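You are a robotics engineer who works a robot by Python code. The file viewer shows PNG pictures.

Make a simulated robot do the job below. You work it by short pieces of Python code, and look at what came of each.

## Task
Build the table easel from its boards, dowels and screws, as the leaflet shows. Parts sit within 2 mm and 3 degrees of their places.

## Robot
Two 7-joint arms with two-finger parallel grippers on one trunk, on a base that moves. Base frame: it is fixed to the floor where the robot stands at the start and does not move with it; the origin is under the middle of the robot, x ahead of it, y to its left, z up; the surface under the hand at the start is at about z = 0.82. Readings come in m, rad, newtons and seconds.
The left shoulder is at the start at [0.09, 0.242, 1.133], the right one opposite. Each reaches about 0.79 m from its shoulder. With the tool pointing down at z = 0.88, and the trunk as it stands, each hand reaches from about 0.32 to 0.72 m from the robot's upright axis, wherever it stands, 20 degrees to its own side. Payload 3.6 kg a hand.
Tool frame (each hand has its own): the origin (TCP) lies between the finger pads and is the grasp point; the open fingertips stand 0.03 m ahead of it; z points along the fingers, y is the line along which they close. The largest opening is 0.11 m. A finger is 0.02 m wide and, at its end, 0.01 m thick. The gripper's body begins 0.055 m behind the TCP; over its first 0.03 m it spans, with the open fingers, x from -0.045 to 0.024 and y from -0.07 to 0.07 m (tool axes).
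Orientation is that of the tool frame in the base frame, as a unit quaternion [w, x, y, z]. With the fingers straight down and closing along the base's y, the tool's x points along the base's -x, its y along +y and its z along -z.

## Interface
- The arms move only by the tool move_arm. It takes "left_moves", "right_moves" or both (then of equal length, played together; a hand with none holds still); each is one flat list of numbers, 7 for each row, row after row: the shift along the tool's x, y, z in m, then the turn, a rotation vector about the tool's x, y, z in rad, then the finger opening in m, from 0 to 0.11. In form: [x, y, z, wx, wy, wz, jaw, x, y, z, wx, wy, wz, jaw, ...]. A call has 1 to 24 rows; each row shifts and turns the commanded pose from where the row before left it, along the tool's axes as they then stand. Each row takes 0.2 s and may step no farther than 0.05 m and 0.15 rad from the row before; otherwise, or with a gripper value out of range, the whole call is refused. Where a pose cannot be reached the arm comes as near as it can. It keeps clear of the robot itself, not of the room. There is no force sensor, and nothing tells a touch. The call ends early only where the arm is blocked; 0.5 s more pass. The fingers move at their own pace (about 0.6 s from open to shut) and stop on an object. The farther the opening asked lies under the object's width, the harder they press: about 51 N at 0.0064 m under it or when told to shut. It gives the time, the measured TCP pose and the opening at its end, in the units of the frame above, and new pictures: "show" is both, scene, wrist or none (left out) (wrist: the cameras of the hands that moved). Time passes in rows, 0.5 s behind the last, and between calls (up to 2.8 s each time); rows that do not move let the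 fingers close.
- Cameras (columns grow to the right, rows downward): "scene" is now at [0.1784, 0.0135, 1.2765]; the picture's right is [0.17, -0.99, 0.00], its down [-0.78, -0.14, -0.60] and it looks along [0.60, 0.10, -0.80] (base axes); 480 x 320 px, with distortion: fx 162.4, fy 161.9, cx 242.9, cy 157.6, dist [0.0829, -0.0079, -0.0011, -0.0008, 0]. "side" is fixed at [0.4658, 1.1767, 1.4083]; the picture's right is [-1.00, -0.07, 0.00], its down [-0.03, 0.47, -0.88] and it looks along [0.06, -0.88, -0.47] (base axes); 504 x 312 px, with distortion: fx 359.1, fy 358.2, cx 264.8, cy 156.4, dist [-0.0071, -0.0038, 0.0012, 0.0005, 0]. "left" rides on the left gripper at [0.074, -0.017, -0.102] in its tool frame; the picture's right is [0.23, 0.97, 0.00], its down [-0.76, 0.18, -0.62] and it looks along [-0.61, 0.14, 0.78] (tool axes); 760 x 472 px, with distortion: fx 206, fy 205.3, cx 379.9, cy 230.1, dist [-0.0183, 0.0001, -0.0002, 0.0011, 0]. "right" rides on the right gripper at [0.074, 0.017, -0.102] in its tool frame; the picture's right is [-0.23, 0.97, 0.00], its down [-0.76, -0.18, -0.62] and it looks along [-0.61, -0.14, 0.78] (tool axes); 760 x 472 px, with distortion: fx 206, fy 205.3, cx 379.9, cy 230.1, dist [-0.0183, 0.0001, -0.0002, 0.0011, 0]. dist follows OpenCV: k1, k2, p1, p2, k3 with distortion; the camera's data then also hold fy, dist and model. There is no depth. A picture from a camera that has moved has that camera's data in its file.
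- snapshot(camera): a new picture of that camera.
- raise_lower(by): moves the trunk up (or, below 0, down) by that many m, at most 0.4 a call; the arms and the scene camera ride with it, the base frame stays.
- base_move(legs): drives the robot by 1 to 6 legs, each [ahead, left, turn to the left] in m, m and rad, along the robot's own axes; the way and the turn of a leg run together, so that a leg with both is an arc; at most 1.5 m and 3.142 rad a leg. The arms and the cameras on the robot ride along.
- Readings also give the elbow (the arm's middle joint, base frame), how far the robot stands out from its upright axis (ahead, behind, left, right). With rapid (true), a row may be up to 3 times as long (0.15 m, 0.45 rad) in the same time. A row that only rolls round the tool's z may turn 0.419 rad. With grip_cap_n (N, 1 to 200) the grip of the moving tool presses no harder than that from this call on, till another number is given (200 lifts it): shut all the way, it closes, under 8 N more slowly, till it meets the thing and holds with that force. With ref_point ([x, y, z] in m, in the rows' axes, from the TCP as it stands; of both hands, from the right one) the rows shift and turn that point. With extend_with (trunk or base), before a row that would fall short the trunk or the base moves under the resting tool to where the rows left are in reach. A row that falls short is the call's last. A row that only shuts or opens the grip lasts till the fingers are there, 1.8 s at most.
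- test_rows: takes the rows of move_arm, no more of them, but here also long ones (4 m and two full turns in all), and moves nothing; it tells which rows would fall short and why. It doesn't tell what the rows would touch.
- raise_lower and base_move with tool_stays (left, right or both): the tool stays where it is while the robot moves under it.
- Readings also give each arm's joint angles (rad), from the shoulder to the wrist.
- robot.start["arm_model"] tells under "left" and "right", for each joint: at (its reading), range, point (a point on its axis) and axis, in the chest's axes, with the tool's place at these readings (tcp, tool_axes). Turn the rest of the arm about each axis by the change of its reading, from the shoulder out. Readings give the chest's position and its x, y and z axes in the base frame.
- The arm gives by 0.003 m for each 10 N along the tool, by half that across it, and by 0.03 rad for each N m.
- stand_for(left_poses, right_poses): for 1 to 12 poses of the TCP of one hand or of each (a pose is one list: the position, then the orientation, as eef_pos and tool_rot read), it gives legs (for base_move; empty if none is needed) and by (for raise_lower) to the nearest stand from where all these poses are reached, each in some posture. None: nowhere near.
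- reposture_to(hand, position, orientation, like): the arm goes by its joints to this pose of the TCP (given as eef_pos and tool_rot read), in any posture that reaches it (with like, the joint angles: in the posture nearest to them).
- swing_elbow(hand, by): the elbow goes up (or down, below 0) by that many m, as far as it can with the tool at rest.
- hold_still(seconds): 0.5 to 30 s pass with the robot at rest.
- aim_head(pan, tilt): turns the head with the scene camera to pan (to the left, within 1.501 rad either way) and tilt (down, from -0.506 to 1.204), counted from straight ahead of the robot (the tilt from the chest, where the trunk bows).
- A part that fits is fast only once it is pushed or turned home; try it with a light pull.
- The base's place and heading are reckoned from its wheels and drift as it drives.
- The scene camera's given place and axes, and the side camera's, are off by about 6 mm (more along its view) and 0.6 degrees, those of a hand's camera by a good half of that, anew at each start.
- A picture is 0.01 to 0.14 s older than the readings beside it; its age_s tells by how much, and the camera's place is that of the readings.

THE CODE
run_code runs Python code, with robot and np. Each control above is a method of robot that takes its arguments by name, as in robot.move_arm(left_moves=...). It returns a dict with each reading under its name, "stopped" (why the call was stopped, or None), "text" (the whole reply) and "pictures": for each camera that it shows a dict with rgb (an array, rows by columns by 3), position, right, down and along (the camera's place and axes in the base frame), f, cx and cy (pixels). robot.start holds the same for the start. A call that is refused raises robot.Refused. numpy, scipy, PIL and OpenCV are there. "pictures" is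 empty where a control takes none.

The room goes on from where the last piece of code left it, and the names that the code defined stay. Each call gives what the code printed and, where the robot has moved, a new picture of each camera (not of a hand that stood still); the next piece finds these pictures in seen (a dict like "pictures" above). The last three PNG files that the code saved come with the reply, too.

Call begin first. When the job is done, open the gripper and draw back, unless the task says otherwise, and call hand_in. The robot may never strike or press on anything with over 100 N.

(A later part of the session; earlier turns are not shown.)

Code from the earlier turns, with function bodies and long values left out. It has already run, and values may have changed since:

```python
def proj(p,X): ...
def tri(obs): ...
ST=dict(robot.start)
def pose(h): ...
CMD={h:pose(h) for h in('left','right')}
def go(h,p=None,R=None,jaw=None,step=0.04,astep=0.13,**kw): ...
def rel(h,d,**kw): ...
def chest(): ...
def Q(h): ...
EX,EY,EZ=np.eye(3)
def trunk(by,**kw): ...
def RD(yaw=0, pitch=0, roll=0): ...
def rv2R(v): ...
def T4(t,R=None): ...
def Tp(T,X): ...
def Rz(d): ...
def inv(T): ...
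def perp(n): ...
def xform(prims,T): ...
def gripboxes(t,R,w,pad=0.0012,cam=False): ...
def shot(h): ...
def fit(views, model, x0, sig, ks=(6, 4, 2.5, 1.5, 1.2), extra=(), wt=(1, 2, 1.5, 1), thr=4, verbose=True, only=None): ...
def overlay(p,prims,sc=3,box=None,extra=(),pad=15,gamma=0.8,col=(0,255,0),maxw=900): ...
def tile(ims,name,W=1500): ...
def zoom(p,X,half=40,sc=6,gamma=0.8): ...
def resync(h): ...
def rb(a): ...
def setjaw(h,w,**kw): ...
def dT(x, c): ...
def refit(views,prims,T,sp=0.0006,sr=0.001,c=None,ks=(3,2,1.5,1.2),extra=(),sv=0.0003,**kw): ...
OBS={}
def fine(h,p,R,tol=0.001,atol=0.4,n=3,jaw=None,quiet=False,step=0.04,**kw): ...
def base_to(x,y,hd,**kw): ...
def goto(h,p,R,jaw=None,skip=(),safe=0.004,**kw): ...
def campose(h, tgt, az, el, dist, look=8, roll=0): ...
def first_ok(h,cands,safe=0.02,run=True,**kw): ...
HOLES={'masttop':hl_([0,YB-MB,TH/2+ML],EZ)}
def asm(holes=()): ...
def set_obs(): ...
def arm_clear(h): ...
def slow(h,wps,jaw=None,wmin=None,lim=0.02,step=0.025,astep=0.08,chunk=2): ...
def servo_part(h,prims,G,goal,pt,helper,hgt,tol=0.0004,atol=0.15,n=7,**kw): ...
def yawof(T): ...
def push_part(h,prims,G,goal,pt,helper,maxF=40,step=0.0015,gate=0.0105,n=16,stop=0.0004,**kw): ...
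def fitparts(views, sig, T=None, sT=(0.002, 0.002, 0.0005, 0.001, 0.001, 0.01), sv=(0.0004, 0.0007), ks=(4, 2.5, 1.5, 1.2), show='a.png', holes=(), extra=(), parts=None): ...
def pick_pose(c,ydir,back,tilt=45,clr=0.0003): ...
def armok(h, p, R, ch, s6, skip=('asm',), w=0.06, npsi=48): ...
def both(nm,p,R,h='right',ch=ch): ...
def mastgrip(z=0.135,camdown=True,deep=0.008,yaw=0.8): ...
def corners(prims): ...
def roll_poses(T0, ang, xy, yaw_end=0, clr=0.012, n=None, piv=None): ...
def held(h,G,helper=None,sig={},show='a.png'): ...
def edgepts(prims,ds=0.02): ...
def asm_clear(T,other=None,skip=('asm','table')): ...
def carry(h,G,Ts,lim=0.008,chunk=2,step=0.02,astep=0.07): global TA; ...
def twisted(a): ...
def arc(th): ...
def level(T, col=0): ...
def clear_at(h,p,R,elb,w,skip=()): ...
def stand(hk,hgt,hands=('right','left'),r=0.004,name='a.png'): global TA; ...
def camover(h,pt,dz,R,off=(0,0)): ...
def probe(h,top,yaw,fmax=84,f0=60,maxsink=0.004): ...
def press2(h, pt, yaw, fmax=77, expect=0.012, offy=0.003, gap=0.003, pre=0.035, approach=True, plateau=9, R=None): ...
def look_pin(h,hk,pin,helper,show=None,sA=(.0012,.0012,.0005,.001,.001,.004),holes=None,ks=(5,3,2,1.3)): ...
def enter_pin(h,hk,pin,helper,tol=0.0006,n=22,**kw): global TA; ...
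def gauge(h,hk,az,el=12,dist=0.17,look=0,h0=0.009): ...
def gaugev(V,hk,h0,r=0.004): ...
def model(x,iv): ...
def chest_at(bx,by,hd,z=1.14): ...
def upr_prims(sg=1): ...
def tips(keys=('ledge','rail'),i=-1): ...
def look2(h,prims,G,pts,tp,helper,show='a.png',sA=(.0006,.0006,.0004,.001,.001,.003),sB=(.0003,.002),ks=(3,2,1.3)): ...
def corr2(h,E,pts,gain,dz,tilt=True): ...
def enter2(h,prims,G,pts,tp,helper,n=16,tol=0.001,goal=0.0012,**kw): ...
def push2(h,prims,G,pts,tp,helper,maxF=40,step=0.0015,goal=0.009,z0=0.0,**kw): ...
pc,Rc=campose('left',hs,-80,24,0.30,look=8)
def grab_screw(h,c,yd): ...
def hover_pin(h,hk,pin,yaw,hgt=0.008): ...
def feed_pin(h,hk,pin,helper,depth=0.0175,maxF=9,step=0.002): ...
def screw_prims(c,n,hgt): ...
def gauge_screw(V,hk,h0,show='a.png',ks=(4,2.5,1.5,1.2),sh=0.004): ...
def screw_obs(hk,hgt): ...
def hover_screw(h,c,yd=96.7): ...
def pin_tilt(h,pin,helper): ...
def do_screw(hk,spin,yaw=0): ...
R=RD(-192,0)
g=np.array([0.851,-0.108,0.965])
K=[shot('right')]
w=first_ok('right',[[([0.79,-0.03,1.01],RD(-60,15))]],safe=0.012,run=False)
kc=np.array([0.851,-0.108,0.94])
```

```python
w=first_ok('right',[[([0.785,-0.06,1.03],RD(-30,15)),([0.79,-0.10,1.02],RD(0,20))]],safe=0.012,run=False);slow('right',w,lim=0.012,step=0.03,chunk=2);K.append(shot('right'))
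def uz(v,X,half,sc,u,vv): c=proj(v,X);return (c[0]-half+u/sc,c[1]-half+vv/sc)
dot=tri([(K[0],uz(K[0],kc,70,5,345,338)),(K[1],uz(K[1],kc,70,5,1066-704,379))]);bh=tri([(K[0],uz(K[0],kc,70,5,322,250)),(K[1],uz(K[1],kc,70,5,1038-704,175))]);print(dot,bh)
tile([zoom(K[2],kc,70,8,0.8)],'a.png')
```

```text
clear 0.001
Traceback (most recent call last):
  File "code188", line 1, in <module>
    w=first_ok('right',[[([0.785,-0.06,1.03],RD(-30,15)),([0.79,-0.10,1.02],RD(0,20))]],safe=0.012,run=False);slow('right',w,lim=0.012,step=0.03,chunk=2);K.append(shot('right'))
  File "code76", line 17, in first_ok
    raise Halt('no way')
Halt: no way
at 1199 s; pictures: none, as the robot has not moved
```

```python
w=first_ok('right',[[([0.86,-0.02,1.0],RD(-100,20))],[([0.84,-0.02,1.0],RD(-90,20))]],safe=0.012,run=False);slow('right',w,lim=0.012,step=0.03,chunk=2);K.append(shot('right'))
def uz(v,X,half,sc,u,vv): c=proj(v,X);return (c[0]-half+u/sc,c[1]-half+vv/sc)
dot=tri([(K[0],uz(K[0],kc,70,5,345,338)),(K[1],uz(K[1],kc,70,5,1066-704,379))]);bh=tri([(K[0],uz(K[0],kc,70,5,322,250)),(K[1],uz(K[1],kc,70,5,1038-704,175))]);print(dot,bh)
dot=dot[0] if isinstance(dot,tuple) else dot;bh=bh[0] if isinstance(bh,tuple) else bh
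def key_prims(hl,hw_,hh,L): # origin: centre of the handle's top; x along the handle; z up
    return [('box',T4([0,0,-hh/2]),(hl,hw_,hh)),('hole',np.zeros(3),EZ,0.0035),('cyl',np.array([0,0,-0.05]),np.array([0,0,-L]),0.0022)]
def model(x,iv): return xform(key_prims(x[6],x[7],x[8],0.064),T4(x[9+3*iv:12+3*iv])@dT(x[:6],dot)@T4(dot,Rz(7)))
x=fit(K,model,np.r_[np.zeros(6),0.078,0.02,0.022,np.zeros(9)],np.r_[[.002]*3,.05,.05,.1,.006,.003,.004,[.0004]*9],ks=(6,4,2.5,1.5));print(x[:3]*1000,np.degrees(x[3:6]),x[6:9]*1000)
T_key=dT(x[:6],dot)@T4(dot,Rz(7));KD=x[6:9].copy();tile([overlay(p,model(x,i),sc=6,maxw=490,pad=20) for i,p in enumerate(K)]+[zoom(K[2],kc,70,7,0.8)],'a.png')
```

```text
right hand would fall short: row 6 (row 6: the arm is stretched; short by 0.013 m and 0.122 rad; the last pose is in reach with th
ok, clearance 0.052
right at [ 0.8396 -0.0227  0.9985] [ 1.536  0.665 -2.11   0.538 -1.885  1.702 -1.422] elb [0.5996, -0.0913, 1.2638] clear 0.111 sLledge w 0.1099
(array([ 0.8466, -0.0975,  0.9568]), [0.0002, 0.0002]) (array([ 0.8494, -0.0978,  0.8919]), [0.0002, 0.0002])
 fit: pts [(109, 109), (119, 124), (114, 116)] med px 0.29
[-0.0285  0.2397 -0.0082] [-0.3216 -0.7098  0.8649] [74.1719 20.6379 21.1342]
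at 1203 s; pictures: scene, right, side, a.png
```

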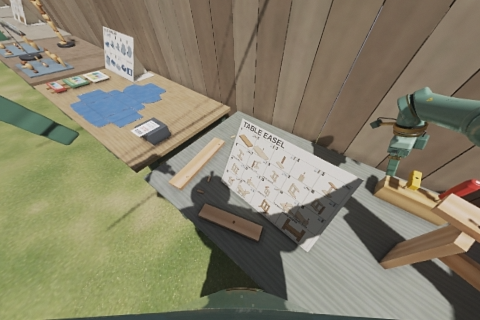

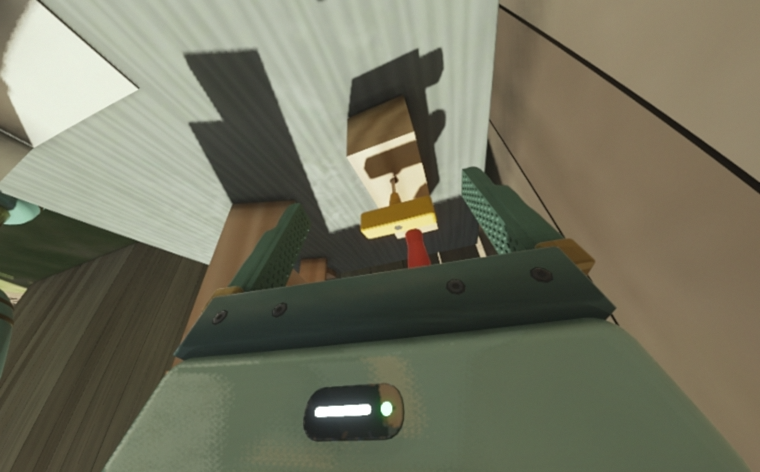

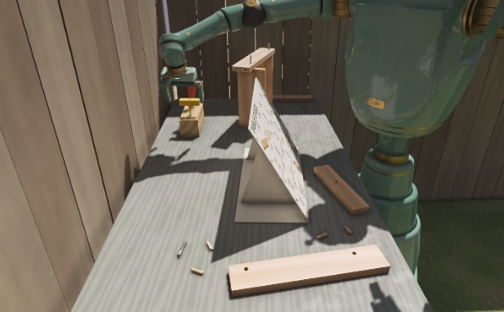

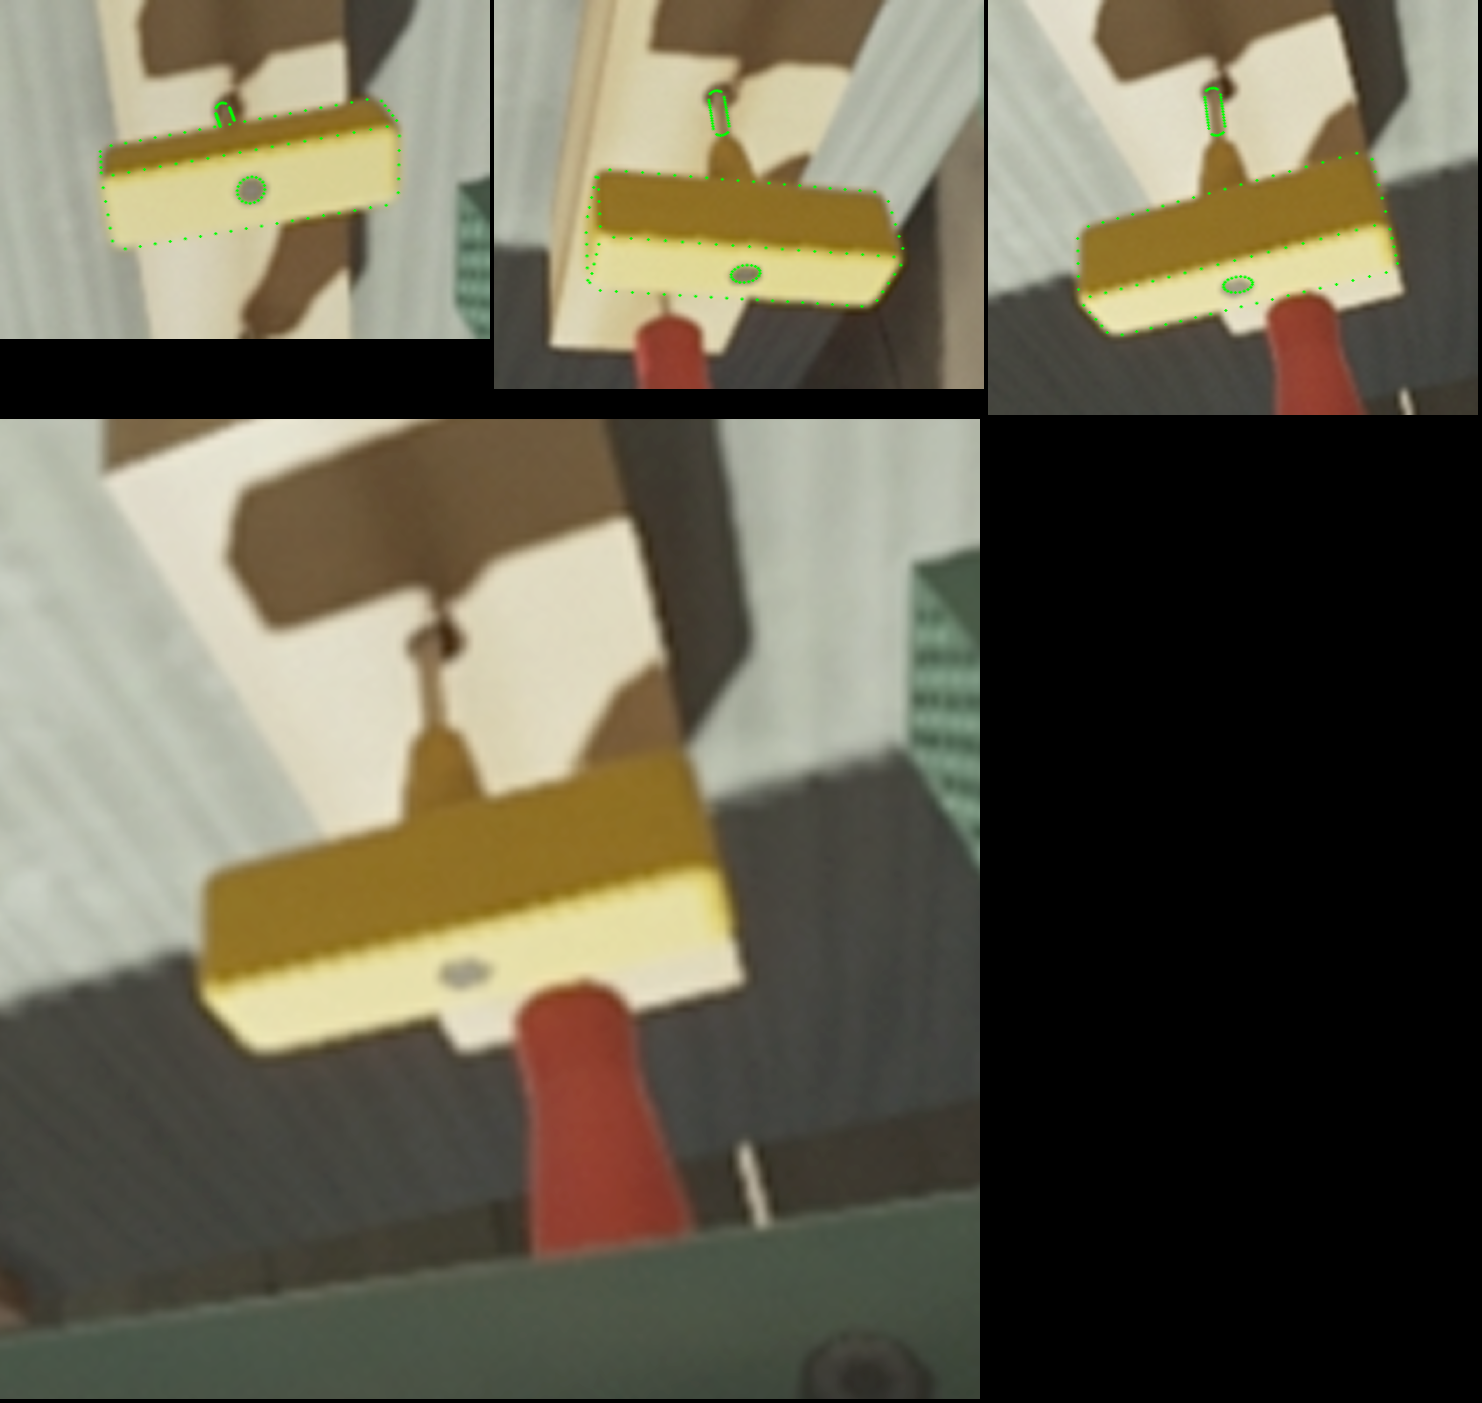

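```python
print(T_key);KEYHOLE=bh.copy()
# remember the block's place relative to the hole for the return
Rk=RD(yawof(T_key)-90,0);pk=Tp(T_key,[0,0,-0.0105])+[0,0,0.012]
goto('right',[0.83,-0.06,1.03],RD(-85,5),safe=0.005,skip=('tools',),quiet=True)
fine('right',pk+[0,0,0.05],Rk,jaw=0.1,skip=('tools',));fine('right',pk,Rk,skip=('tools',),step=0.01,tol=0.0008,n=4);print(arm_clear('right'),Q('right'))
A=shot('right');setjaw('right',0.08);setjaw('right',0.0);print(ST['right_width']);B=shot('right')
T2=refit([B],key_prims(*KD,0.064),T_key,sp=0.0015,sr=0.02);G_k=inv(T4(*B['T']))@T2;print(G_k)
tile([zoom(A,dot-[0,0,0.03],80,4),overlay(B,refit.pr[0],sc=5)],'a.png')
```

```text
[[ 0.9905 -0.1368 -0.0124  0.8466]
 [ 0.1369  0.9906  0.0055 -0.0972]
 [ 0.0116 -0.0072  0.9999  0.9568]
 [ 0.      0.      0.      1.    ]]
right fine err [-0.4 -0.2 -0.3] 0.44 deg iters 2
right fine err [ 0.8 -0.8 -1. ] 0.34 deg iters 3
(0.07866972598486945, 'sLledge') [ 1.431  1.021 -1.915  0.77  -1.637  1.347 -1.592]
0.0751
 fit: pts [(69, 100)] med px 0.21
[[ 0.0068  0.9999  0.0106 -0.0008]
 [ 0.9998 -0.0066 -0.0214 -0.0005]
 [-0.0213  0.0108 -0.9997  0.0034]
 [ 0.      0.      0.      1.    ]]
at 1212 s; pictures: scene, right, side, a.png
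```

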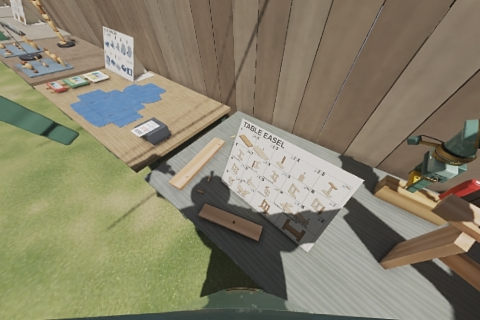

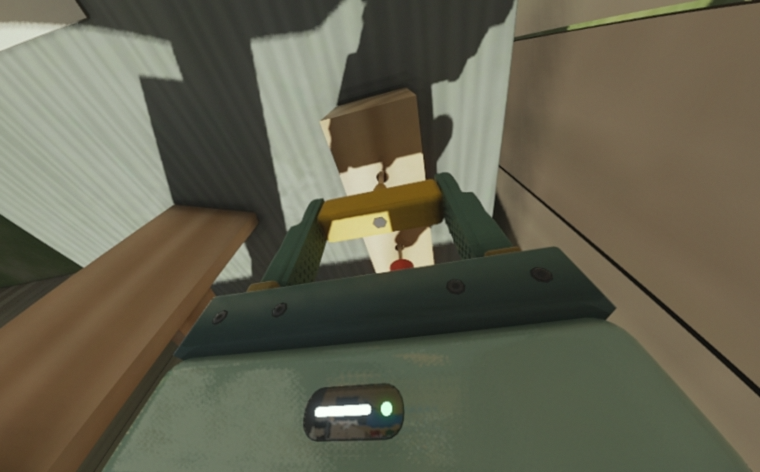

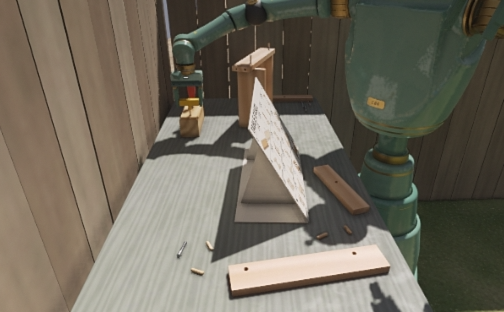

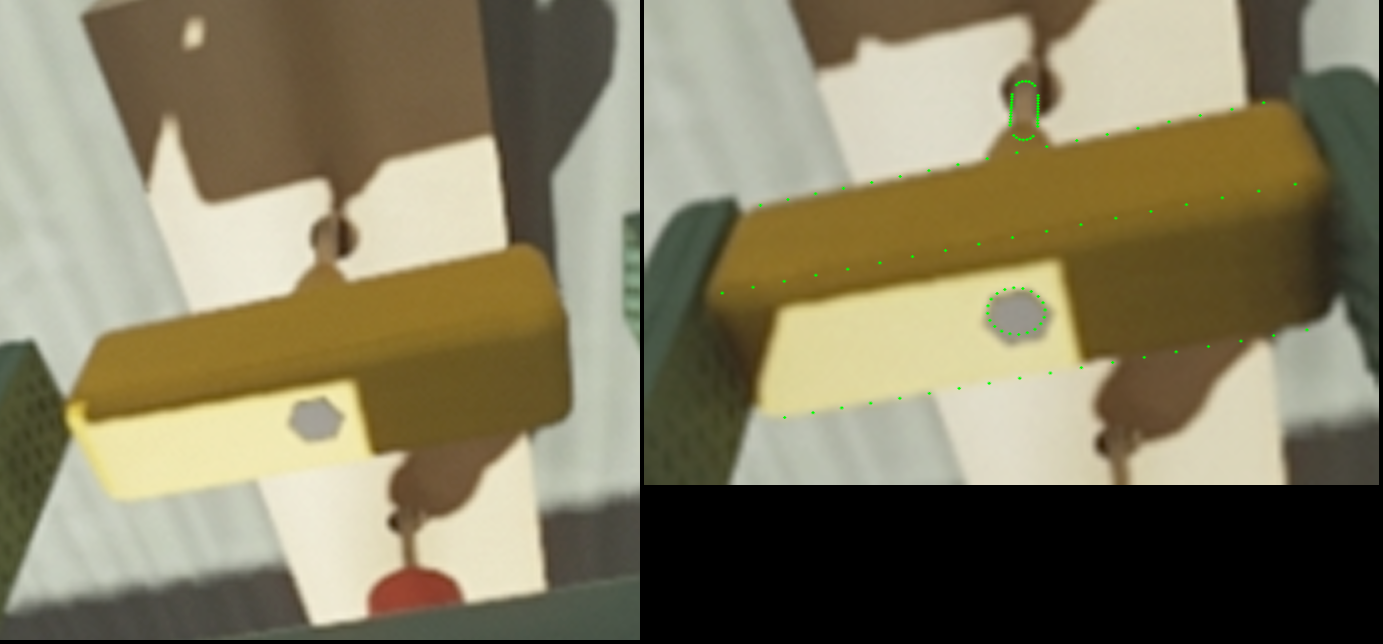

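```python
KEY_PICK=(CMD['right'][0].copy(),CMD['right'][1].copy(),list(ST['robot x, y, heading']))
ims=[]
for i in range(3):
    rel('right',[0,0,0.03],step=0.008,quiet=True,check=False);v=shot('right');ims.append(zoom(v,KEYHOLE+[0,0,0.01],45,5,0.8))
tile(ims,'a.png');print(ST['right_width'],pose('right')[0])
```

```text
0.0751 [ 0.8467 -0.0985  1.0448]
at 1215 s; pictures: scene, right, side, a.png
```

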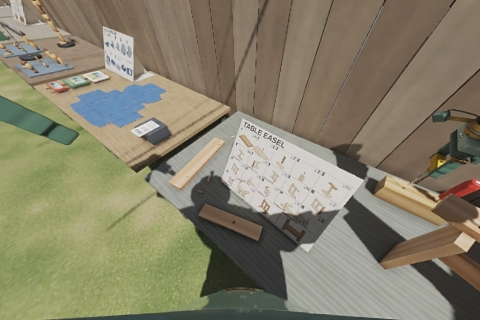

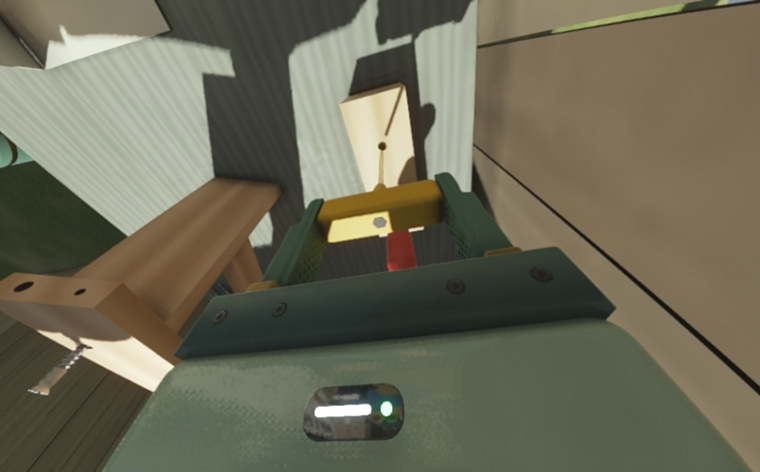

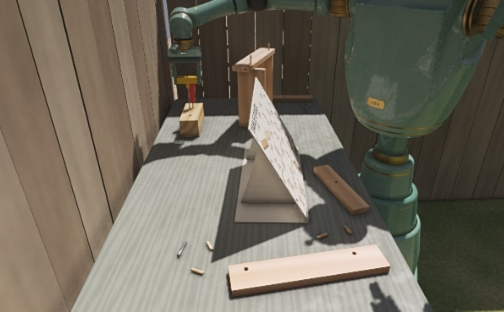

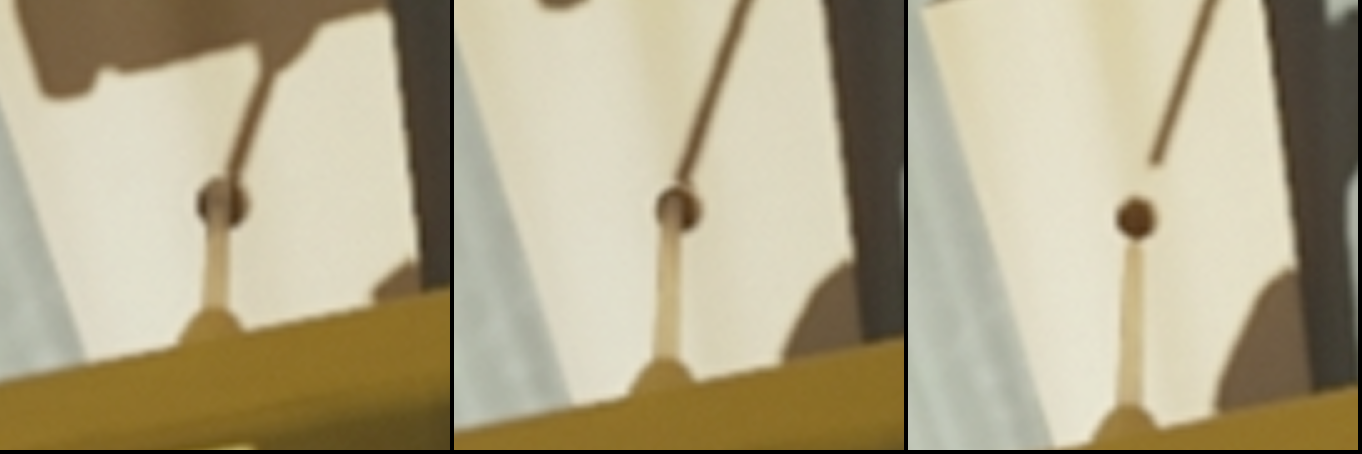

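```python
slow('right',[([0.80,-0.08,1.24],None),([0.58,0.12,1.31],RD(-60,0))],lim=0.012,step=0.04,chunk=4)
trunk(0.09,tool_stays='both');print(chest())
for h in('left','right'):resync(h)
base_to(0.09,-0.013,6);base_to(0.107,-0.16,6)
print(pose('left')[0],ST['left_elbow'],pose('right')[0],ST['right_elbow'],Q('right'),Q('left'),ST['stands out'])
```

```text
right at [0.5783 0.1232 1.3074] [ 2.244  0.82  -1.792  1.703 -1.899  2.182 -1.185] elb [0.5791, -0.1603, 1.4354] clear 0.252 sLledge w 0.0751
chest [0.0988, -0.0047, 1.3947] [-0.51, 0.253] None {}
(array([ 0.0988, -0.0047,  1.3947]), array([[ 0.7019, -0.712 ,  0.0178],
       [ 0.7118,  0.7022,  0.018 ],
       [-0.0253,  0.    ,  0.9997]]))
base [0.0927, -0.0139, 0.092] None {}
base [0.1083, -0.166, 0.103] None {}
[0.3869 0.1475 1.3186] [0.1525, 0.387, 1.4094] [ 0.5688 -0.3722  1.3067] [0.3898, -0.5985, 1.4814] [ 2.018  0.862 -1.805  1.794 -1.93   1.957 -1.035] [ 1.682  1.41  -1.208  2.463  2.33  -1.885  1.222] [0.498, 0.305, 0.61, 0.533]
at 1227 s; pictures: scene, right, left, side
```

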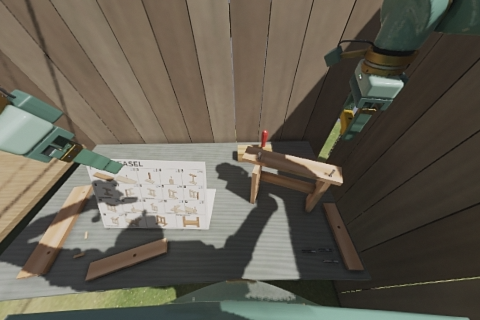

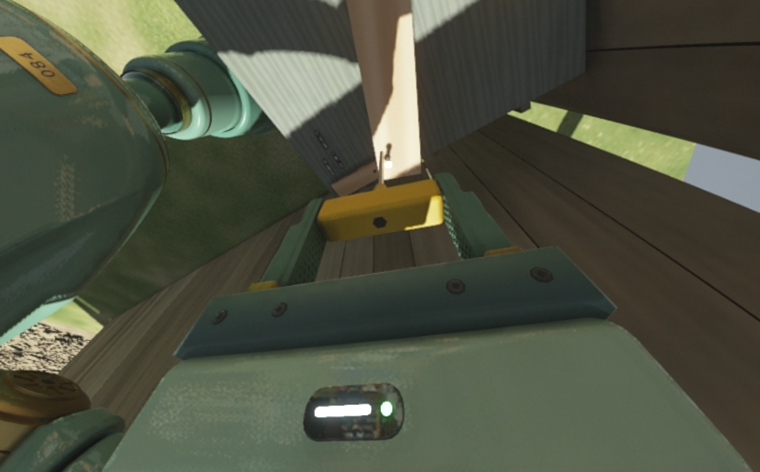

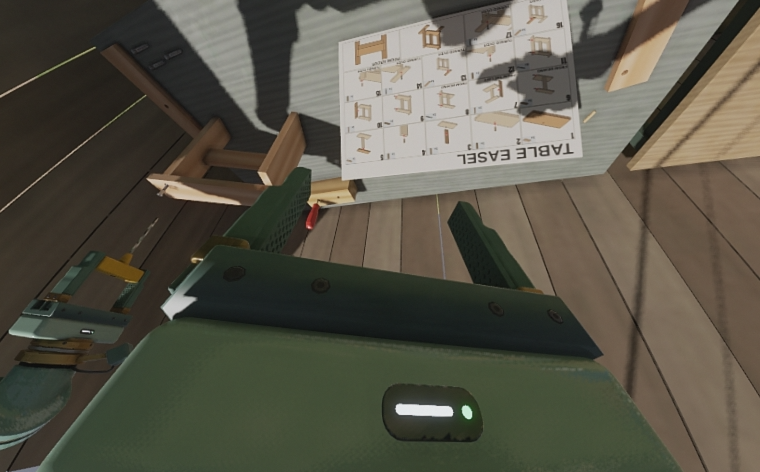

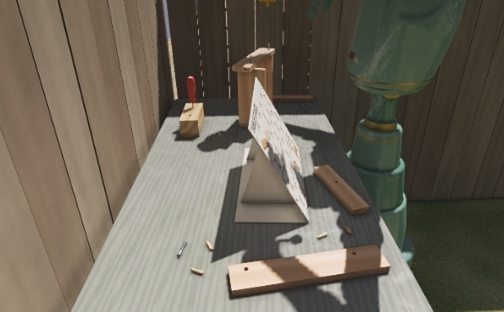

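```python
V=[shot('left'),shot('right')];V[1]['occ']+=xform(key_prims(*KD,0.12)[:1],T4(*V[1]['T'])@G_k)
TA=level(fitparts(V,{},sT=(.006,.006,.0003,.0005,.0005,.015),ks=(8,5,3,1.5),show=None));set_obs();screw_obs('sLrail',0.029);screw_obs('sLledge',0.029)
hk='sLrail';head=Tp(TA,HOLES[hk][1])+[0,0,0.0295];print(head)
KL=0.128
R=RD(-60,0);goto('right',head+[0,0,0.03]-R@Tp(G_k,[0,0,-KL]),R,safe=0.01)
pc,Rc=campose('left',head,-38,18,0.20,look=6);print(pc);goto('left',[0.42,-0.05,1.27],RD(-40,50),safe=0.01,quiet=True);goto('left',pc,Rc,safe=0.012,jaw=0.1)
V=[shot('right'),shot('left')];tile([zoom(v,head+[0,0,0.03],60,6,0.7) for v in V],'a.png');print(Q('left'),Q('right'))
```

```text
fit: pts [(478, 516), (94, 94)] med px 0.16
  frame [4.3 2.3 0.1] [-0.01  0.01  0.49] sd [0.4 0.4 0.3]
[ 0.5642 -0.4124  1.1117]
right at [ 0.5599 -0.4101  1.2755] w 0.0751 err mm [-1.3  1.5  2.4] deg [ 0.1  -0.06  0.25]
[ 0.5188 -0.3514  1.1975]
Traceback (most recent call last):
  File "code193", line 6, in <module>
    pc,Rc=campose('left',head,-38,18,0.20,look=6);print(pc);goto('left',[0.42,-0.05,1.27],RD(-40,50),safe=0.01,quiet=True);goto('left',pc,Rc,safe=0.012,jaw=0.1)
                                                            ~~~~^^^^^^^^^^^^^^^^^^^^^^^^^^^^^^^^^^^^^^^^^^^^^^^^^^^^^^^^^^
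  File "code60", line 15, in goto
    raise Halt(msgs)
Halt: ['left hand would fall short: row 1, 2 (row 1: joint 4 at its end (1 is at the shoulder); short by 0.075 m and 0.227 rad; the last pose is in reach with the trunk', 'left hand would fall short: row 4, 5, 6, 7, 8, 9, 10, 11, 12, 13, 14, 15, 16, 17, 18, 19, 20, 21, 22, 23, 24 (row 4: joint 4 at its end (1 is at the shoulder); ']
at 1229 s; pictures: scene, right, side
```

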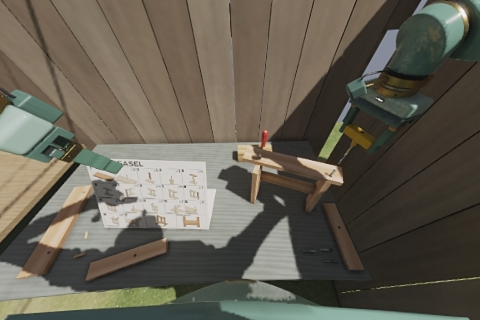

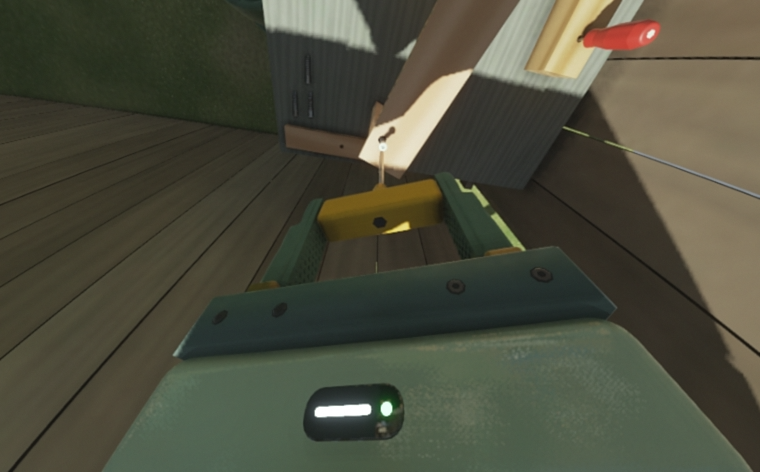

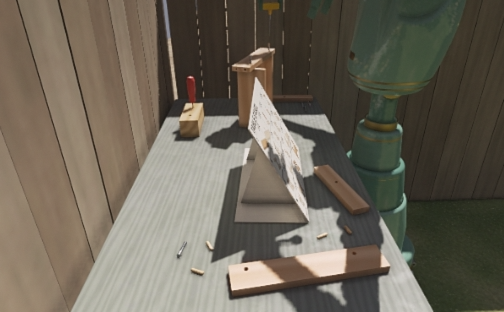

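```python
w=first_ok('left',[[([0.52,0.06,1.27],RD(-30,25)),([0.53,-0.18,1.24],RD(-38,55)),(pc,Rc)],[([0.52,0.06,1.27],RD(-30,25)),([0.56,-0.15,1.25],RD(-50,55)),campose('left',head,-50,18,0.21,look=6)]],safe=0.01,run=False)
slow('left',w,jaw=0.1,lim=0.012,step=0.04,chunk=4)
V=[shot('right'),shot('left')];tile([zoom(v,head+[0,0,0.03],60,6,0.7) for v in V],'a.png');print(Q('left'),Q('right'))
```

```text
ok, clearance 0.039
left at [ 0.5205 -0.352   1.197 ] [ 1.033 -0.108 -1.492  1.707  0.415 -1.333  1.484] elb [0.3763, 0.0438, 1.2346] clear 0.184 leaflet w 0.1001
[ 1.033 -0.108 -1.492  1.707  0.415 -1.333  1.484] [ 2.019  0.983 -1.897  1.857 -1.93   1.864 -1.751]
at 1236 s; pictures: scene, left, side, a.png
```

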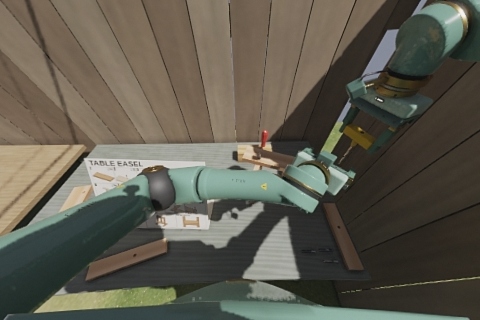

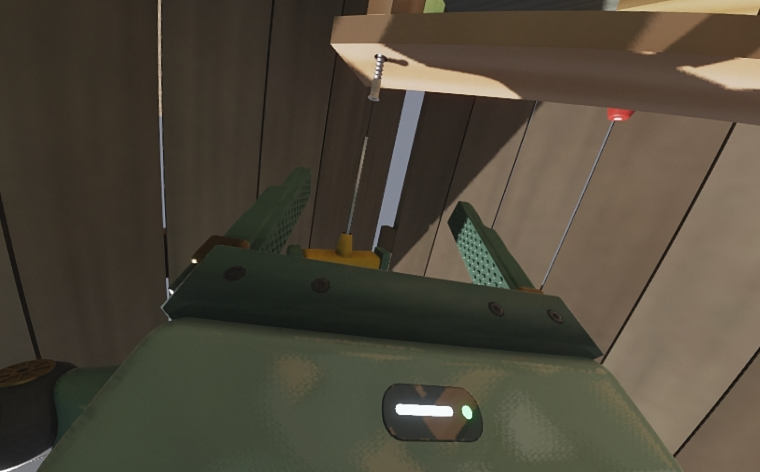

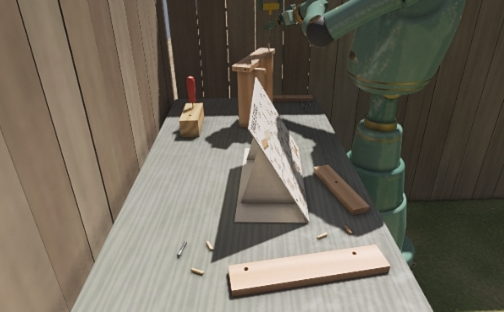

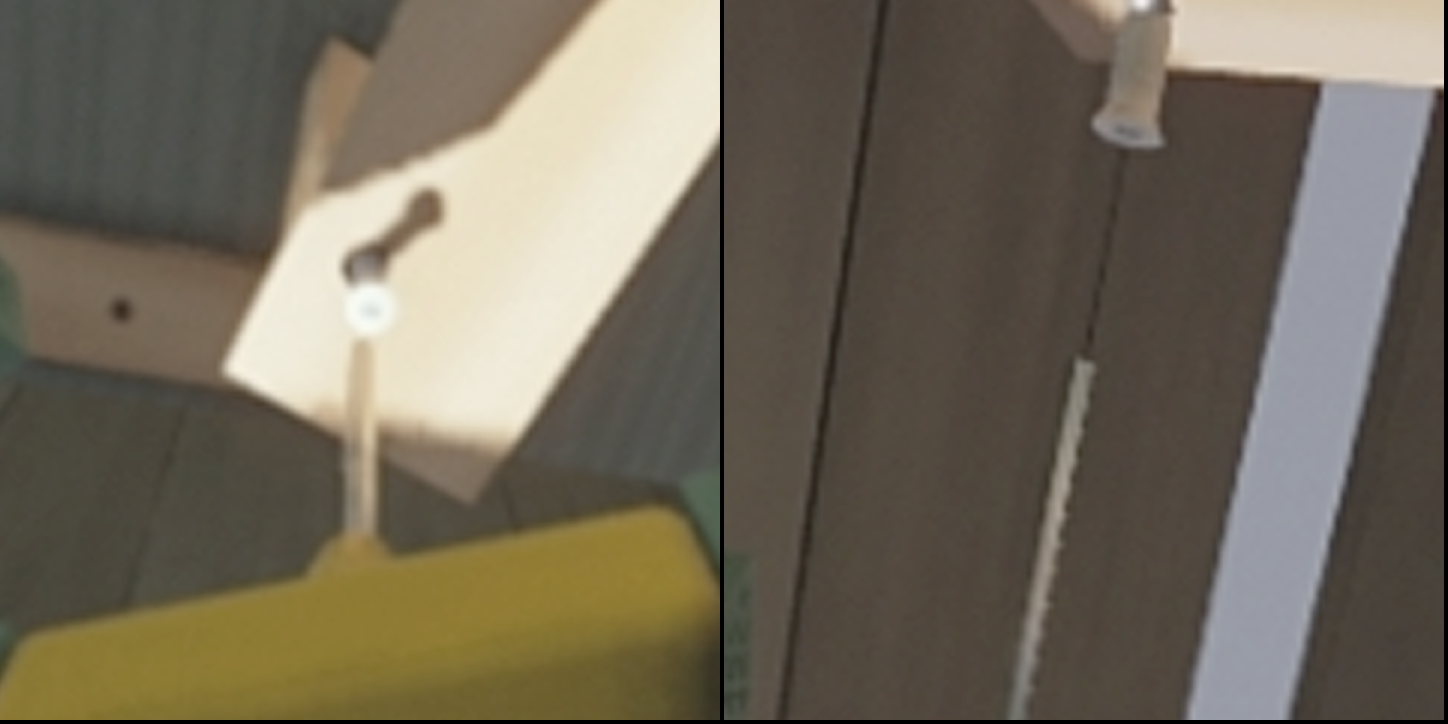

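```python
def keyp(L=None):
    L=KL if L is None else L
    return [('box',T4([0,0,-KD[2]/2]),tuple(KD)),('hole',np.zeros(3),EZ,0.0037),('cyl',np.array([0,0,-0.052]),np.array([0,0,-L]),0.0021)]
KV=[V]
R=RD(-128,0);go('right',head+[0,0,0.015]-R@Tp(G_k,[0,0,-KL]),R,quiet=True);KV.append([shot('right'),shot('left')])
def prep_key(V):
    t,R=V[0]['T'];V[0]['occ']=gripboxes(t,R,V[0]['w'],0.0005)+V[0]['occ'][5:]
    if len(V)>1: V[1]['occ']=V[1]['occ'][:5]+gripboxes(t,R,V[0]['w'],0.001,True)
for V in KV: prep_key(V)
views=[v for V in KV for v in V]
def model(x,iv):
    Tt=T4(*KV[iv//2][0]['T']);G=dT(x[:6],np.array([0,0,0.012]))@G_k;pr=xform(keyp(x[6]),Tt@G)
    if iv%2: pr=xform(pr,dT(x[7+6*(iv//2):13+6*(iv//2)],Tt[:3,3]))
    return pr
x=fit(views,model,np.r_[np.zeros(6),KL,np.zeros(12)],np.r_[[.001]*3,.02,.02,.01,.004,([.0005]*3+[.0015]*3)*2],ks=(5,3,2,1.3),wt=(0.5,1,2,2));print(x[:7]*1000,fit.sd[:7]*1000,x[7:]*1000)
G_k=dT(x[:6],np.array([0,0,0.012]))@G_k;KL=x[6];print(G_k,Tp(G_k,[0,0,-KL]))
x[:6]=0;tile([overlay(p,model(x,i),sc=5,maxw=700) for i,p in enumerate(views)],'a.png')
```

```text
fit: pts [(86, 105), (26, 41), (84, 105), (45, 60)] med px 0.17
[  0.0171   0.5903   0.0574   8.781    1.7872   3.1219 128.1915] [0.1864 0.102  0.2967 1.2042 1.5379 4.4934 0.3043] [-0.0171 -0.2536  0.0494 -0.4337  0.1976 -0.0064  0.117   0.2793 -0.4074 -0.0176  0.1111  0.0716]
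[[ 0.0037  1.      0.0089 -0.0008]
 [ 0.9999 -0.0036 -0.0125  0.0002]
 [-0.0125  0.0089 -0.9999  0.0034]
 [ 0.      0.      0.      1.    ]] [-0.0019  0.0018  0.1316]
at 1239 s; pictures: scene, right, side, a.png
```

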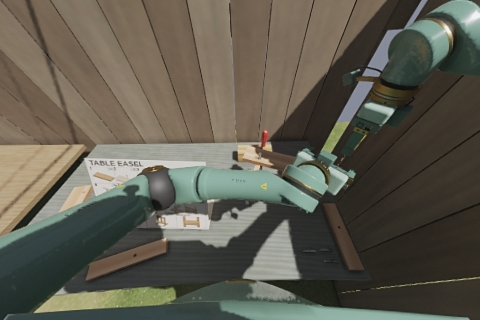

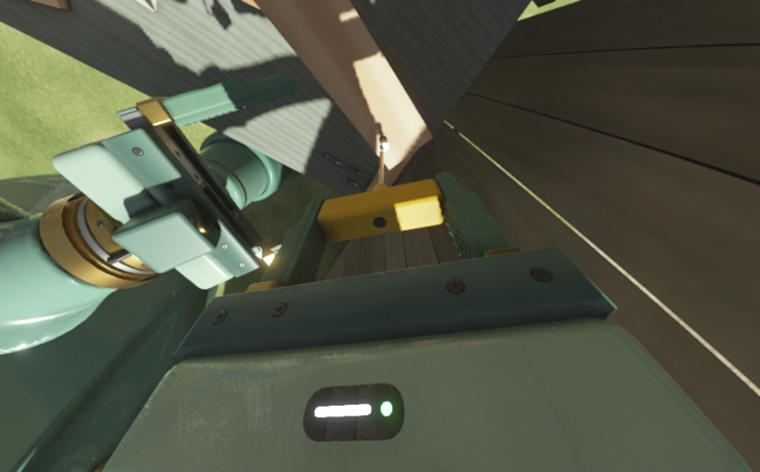

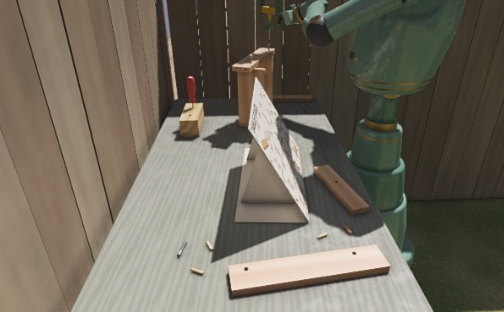

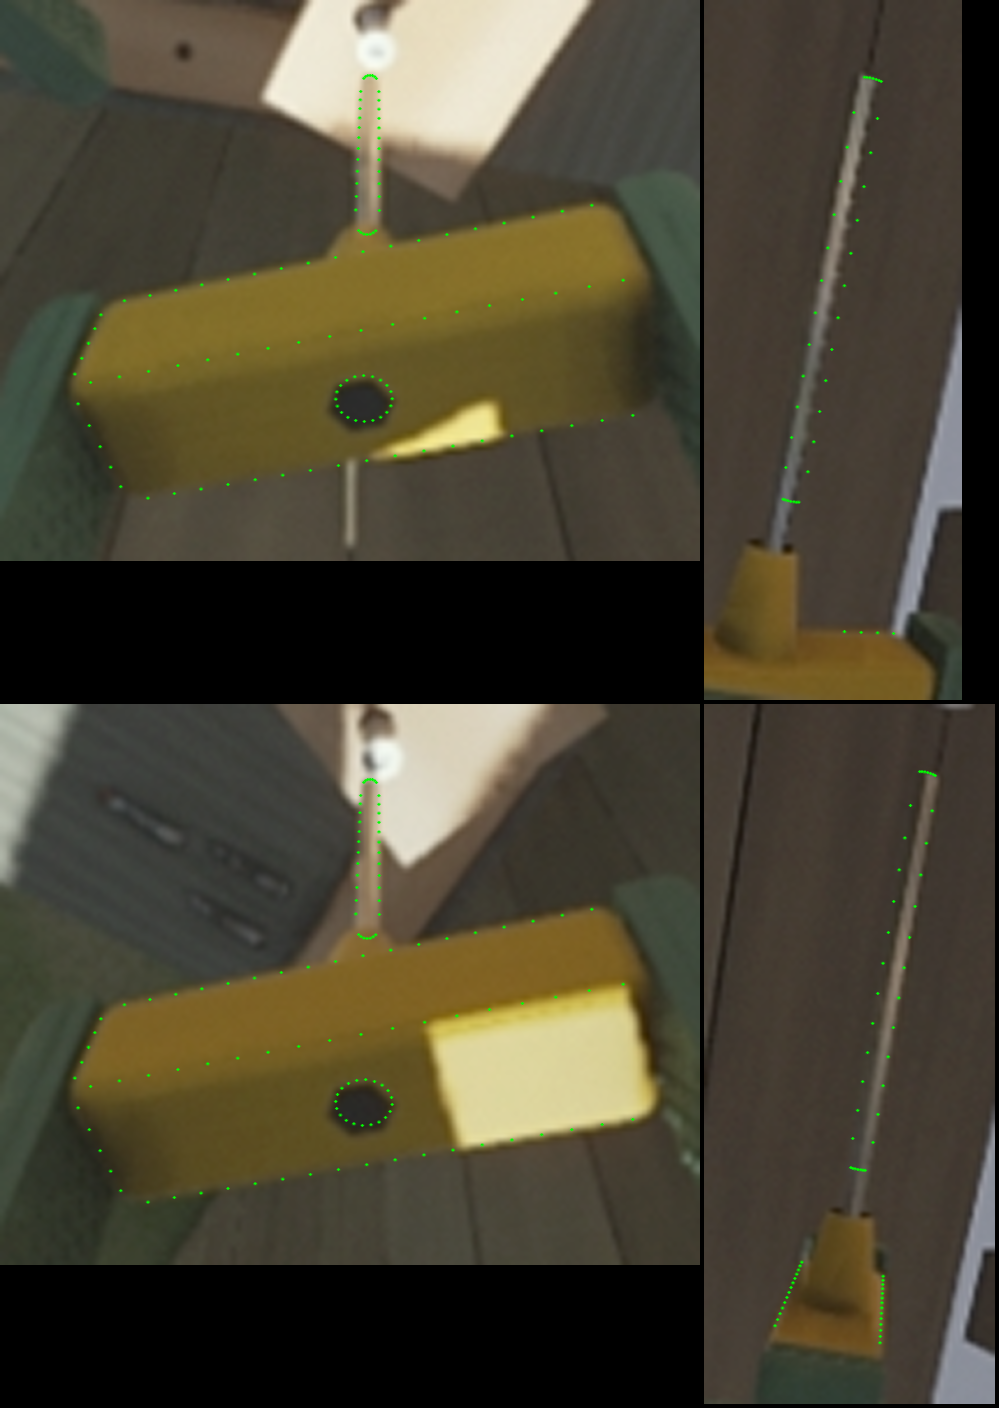

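```python
def keyp(L=None):
    L=KL if L is None else L
    return [('box',T4([0,0,-KD[2]/2]),tuple(KD)),('hole',np.zeros(3),EZ,0.004),('cyl',np.array([0,0,-0.048]),np.array([0,0,-L]),0.0021),('cyl',np.array([0,0,-0.034]),np.array([0,0,-0.041]),0.0052)]
SCR={}
def look_key(hk,hgt,helper='left',show='a.png',sk=(.0002,.002),sh=0.001,ks=(3,2,1.3),half=22,key=True):
    global TA
    V=[shot('right')]+([shot(helper)] if helper else []);prep_key(V);Tt=T4(*V[0]['T']);c,n=HOLES[hk][1:3];hw=Tp(TA,c);a,b=perp(n)
    def geo(x):
        nn=n+a*x[7]+b*x[8];A=dT(x[:6],hw)@TA;Kp=Tt@dT(x[9:15],np.array([0,0,0.012]))@G_k
        return A,screw_prims(c,nn/np.linalg.norm(nn),x[6]),Kp
    def model(x,iv):
        A,sp,Kp=geo(x);pr=xform(asm()+(sp if x[6]>0.005 else sp[1:]),A)+(xform(keyp(),Kp) if key else [])
        return xform(pr,dT(x[15:21],V[1]['position'])) if iv else pr
    s=np.r_[.001,.001,.0005,.001,.001,.005,sh,.02,.02,[sk[0]]*3,[sk[1]]*3,([.0007]*3+[.001]*3) if helper else []]
    x=fit(V,model,np.r_[np.zeros(6),hgt,np.zeros(len(s)-7)],s,ks=ks,verbose=False,wt=(0.6,2.5,1,1.5))
    A,sp,Kp=geo(x);hd=Tp(A,sp[1][1]);tip=Tp(Kp,[0,0,-KL]);look_key.x=x;look_key.TA=A;look_key.K=Kp;look_key.G=inv(Tt)@Kp;look_key.head=hd;look_key.V=V;look_key.lag=Tt[:3,3]-CMD['right'][0]
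    if show:
        ims=[]
        for i,p in enumerate(V):
            u=np.round(proj(p,hd)).astype(int);bx=(max(0,u[0]-half),max(0,u[1]-half),u[0]+half,u[1]+half);ims+=[overlay(p,model(x,i),sc=360/(2*half),box=bx,gamma=0.8),overlay(p,[model(x,i)[0]],sc=360/(2*half),box=bx,gamma=0.8)]
        tile(ims,show)
    return hd-tip
def key_R(yaw):
    R=RD(yaw,0);v=R@G_k[:3,2];return rv2R(np.cross(v,EZ))@R
# socket corners at 11 deg mod 60; the key's corners lie along its handle (tool y = yaw+90)
yw=11-90-60;R=key_R(yw);print(yw)
fine('right',head+[0,0,0.006]-R@Tp(G_k,[0,0,-KL]),R,n=2)
for i in range(4):
    e=look_key(hk,0.0295);print((e*1000).round(1),(look_key.x*1000).round(1))
    if i==0: TA=dT(look_key.x[:6]*0.7,Tp(TA,HOLES[hk][1]))@TA
    if i<3: rel('right',[e[0]*0.7,e[1]*0.7,min(0,e[2]+0.002)],quiet=True,check=False)
```

```text
-139
right fine err [0.  1.6 0.6] 0.22 deg iters 1
[ 0.2  0.2 -5.9] [ 0.3  1.3  0.   0.3  0.1  0.7 30.1  4.3 -6.7  0.2  0.   0.1 -0.4  1.1  0.4 -0.7 -0.3 -0.1  0.5 -0.  -0.6]
[-0.9 -0.1 -1.1] [-0.2  0.3 -0.3  0.1  0.1  1.2 30.8 14.2 27.   0.1 -0.   0.  -0.   0.3  0.5 -0.2 -0.2  0.2  0.6 -0.3 -0.4]
[-0.7  0.3 -1.3] [-0.1  0.3 -0.   0.1  0.1  0.9 30.8 10.6 33.9  0.1  0.   0.1  0.3 -0.1  0.7 -0.4  0.  -0.1  0.6 -0.2 -0.5]
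[-0.2 -0.2 -1.8] [ 0.9 -0.6  0.2  0.2  0.3  0.9 30.8 13.  29.8  0.  -0.   0.1 -0.   0.4  0.6 -1.3  0.4 -0.5  0.9 -0.4 -0.4]
at 1242 s; pictures: scene, right, side, a.png
```

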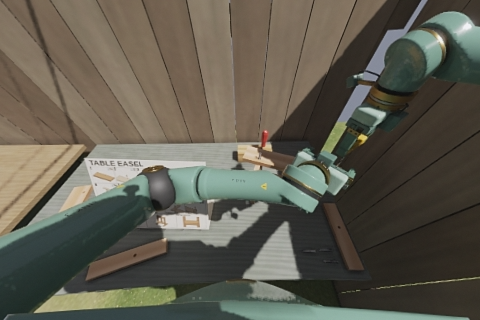

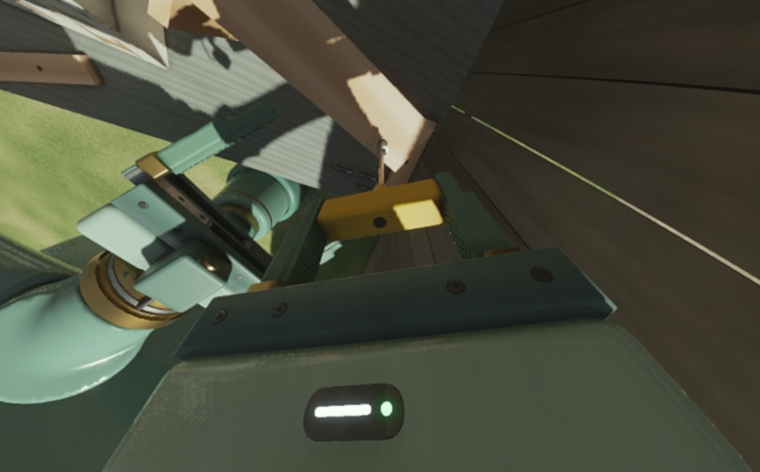

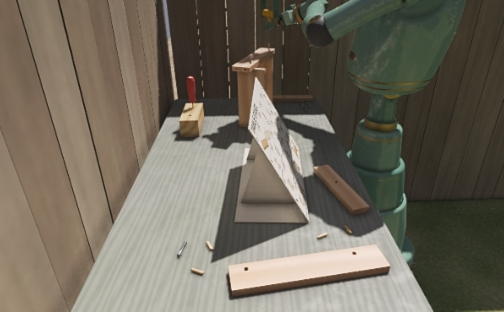

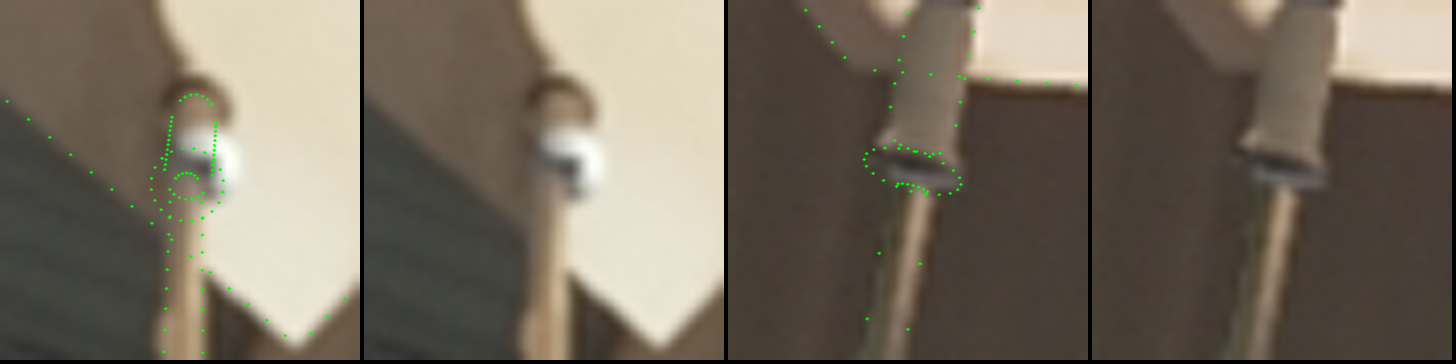

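```python
rel('right',[0,0,0.014],quiet=True,check=False,step=0.005)
e=look_key(hk,0.0300,ks=(4,3,2,1.3));print((e*1000).round(1),(look_key.x*1000).round(1))
v=look_key.V[0];z=zoom(v,look_key.head,22,10,1.0).astype(np.float32);bl=np.clip((z[...,2]-z[...,0])/(z.mean(2)+20)*600+160,0,255).astype(np.uint8)
tile([z.astype(np.uint8),np.dstack([bl]*3)],'b.png')
```

```text
[  1.4  -0.7 -17.2] [-0.3 -0.4  0.2  0.3  0.9  0.2 30.1 -1.4 12.2  0.  -0.   0.1 -0.6 -0.9  0.5 -0.5  0.7 -0.2  0.5 -0.2 -0.1]
at 1243 s; pictures: scene, right, side, a.png, b.png
```

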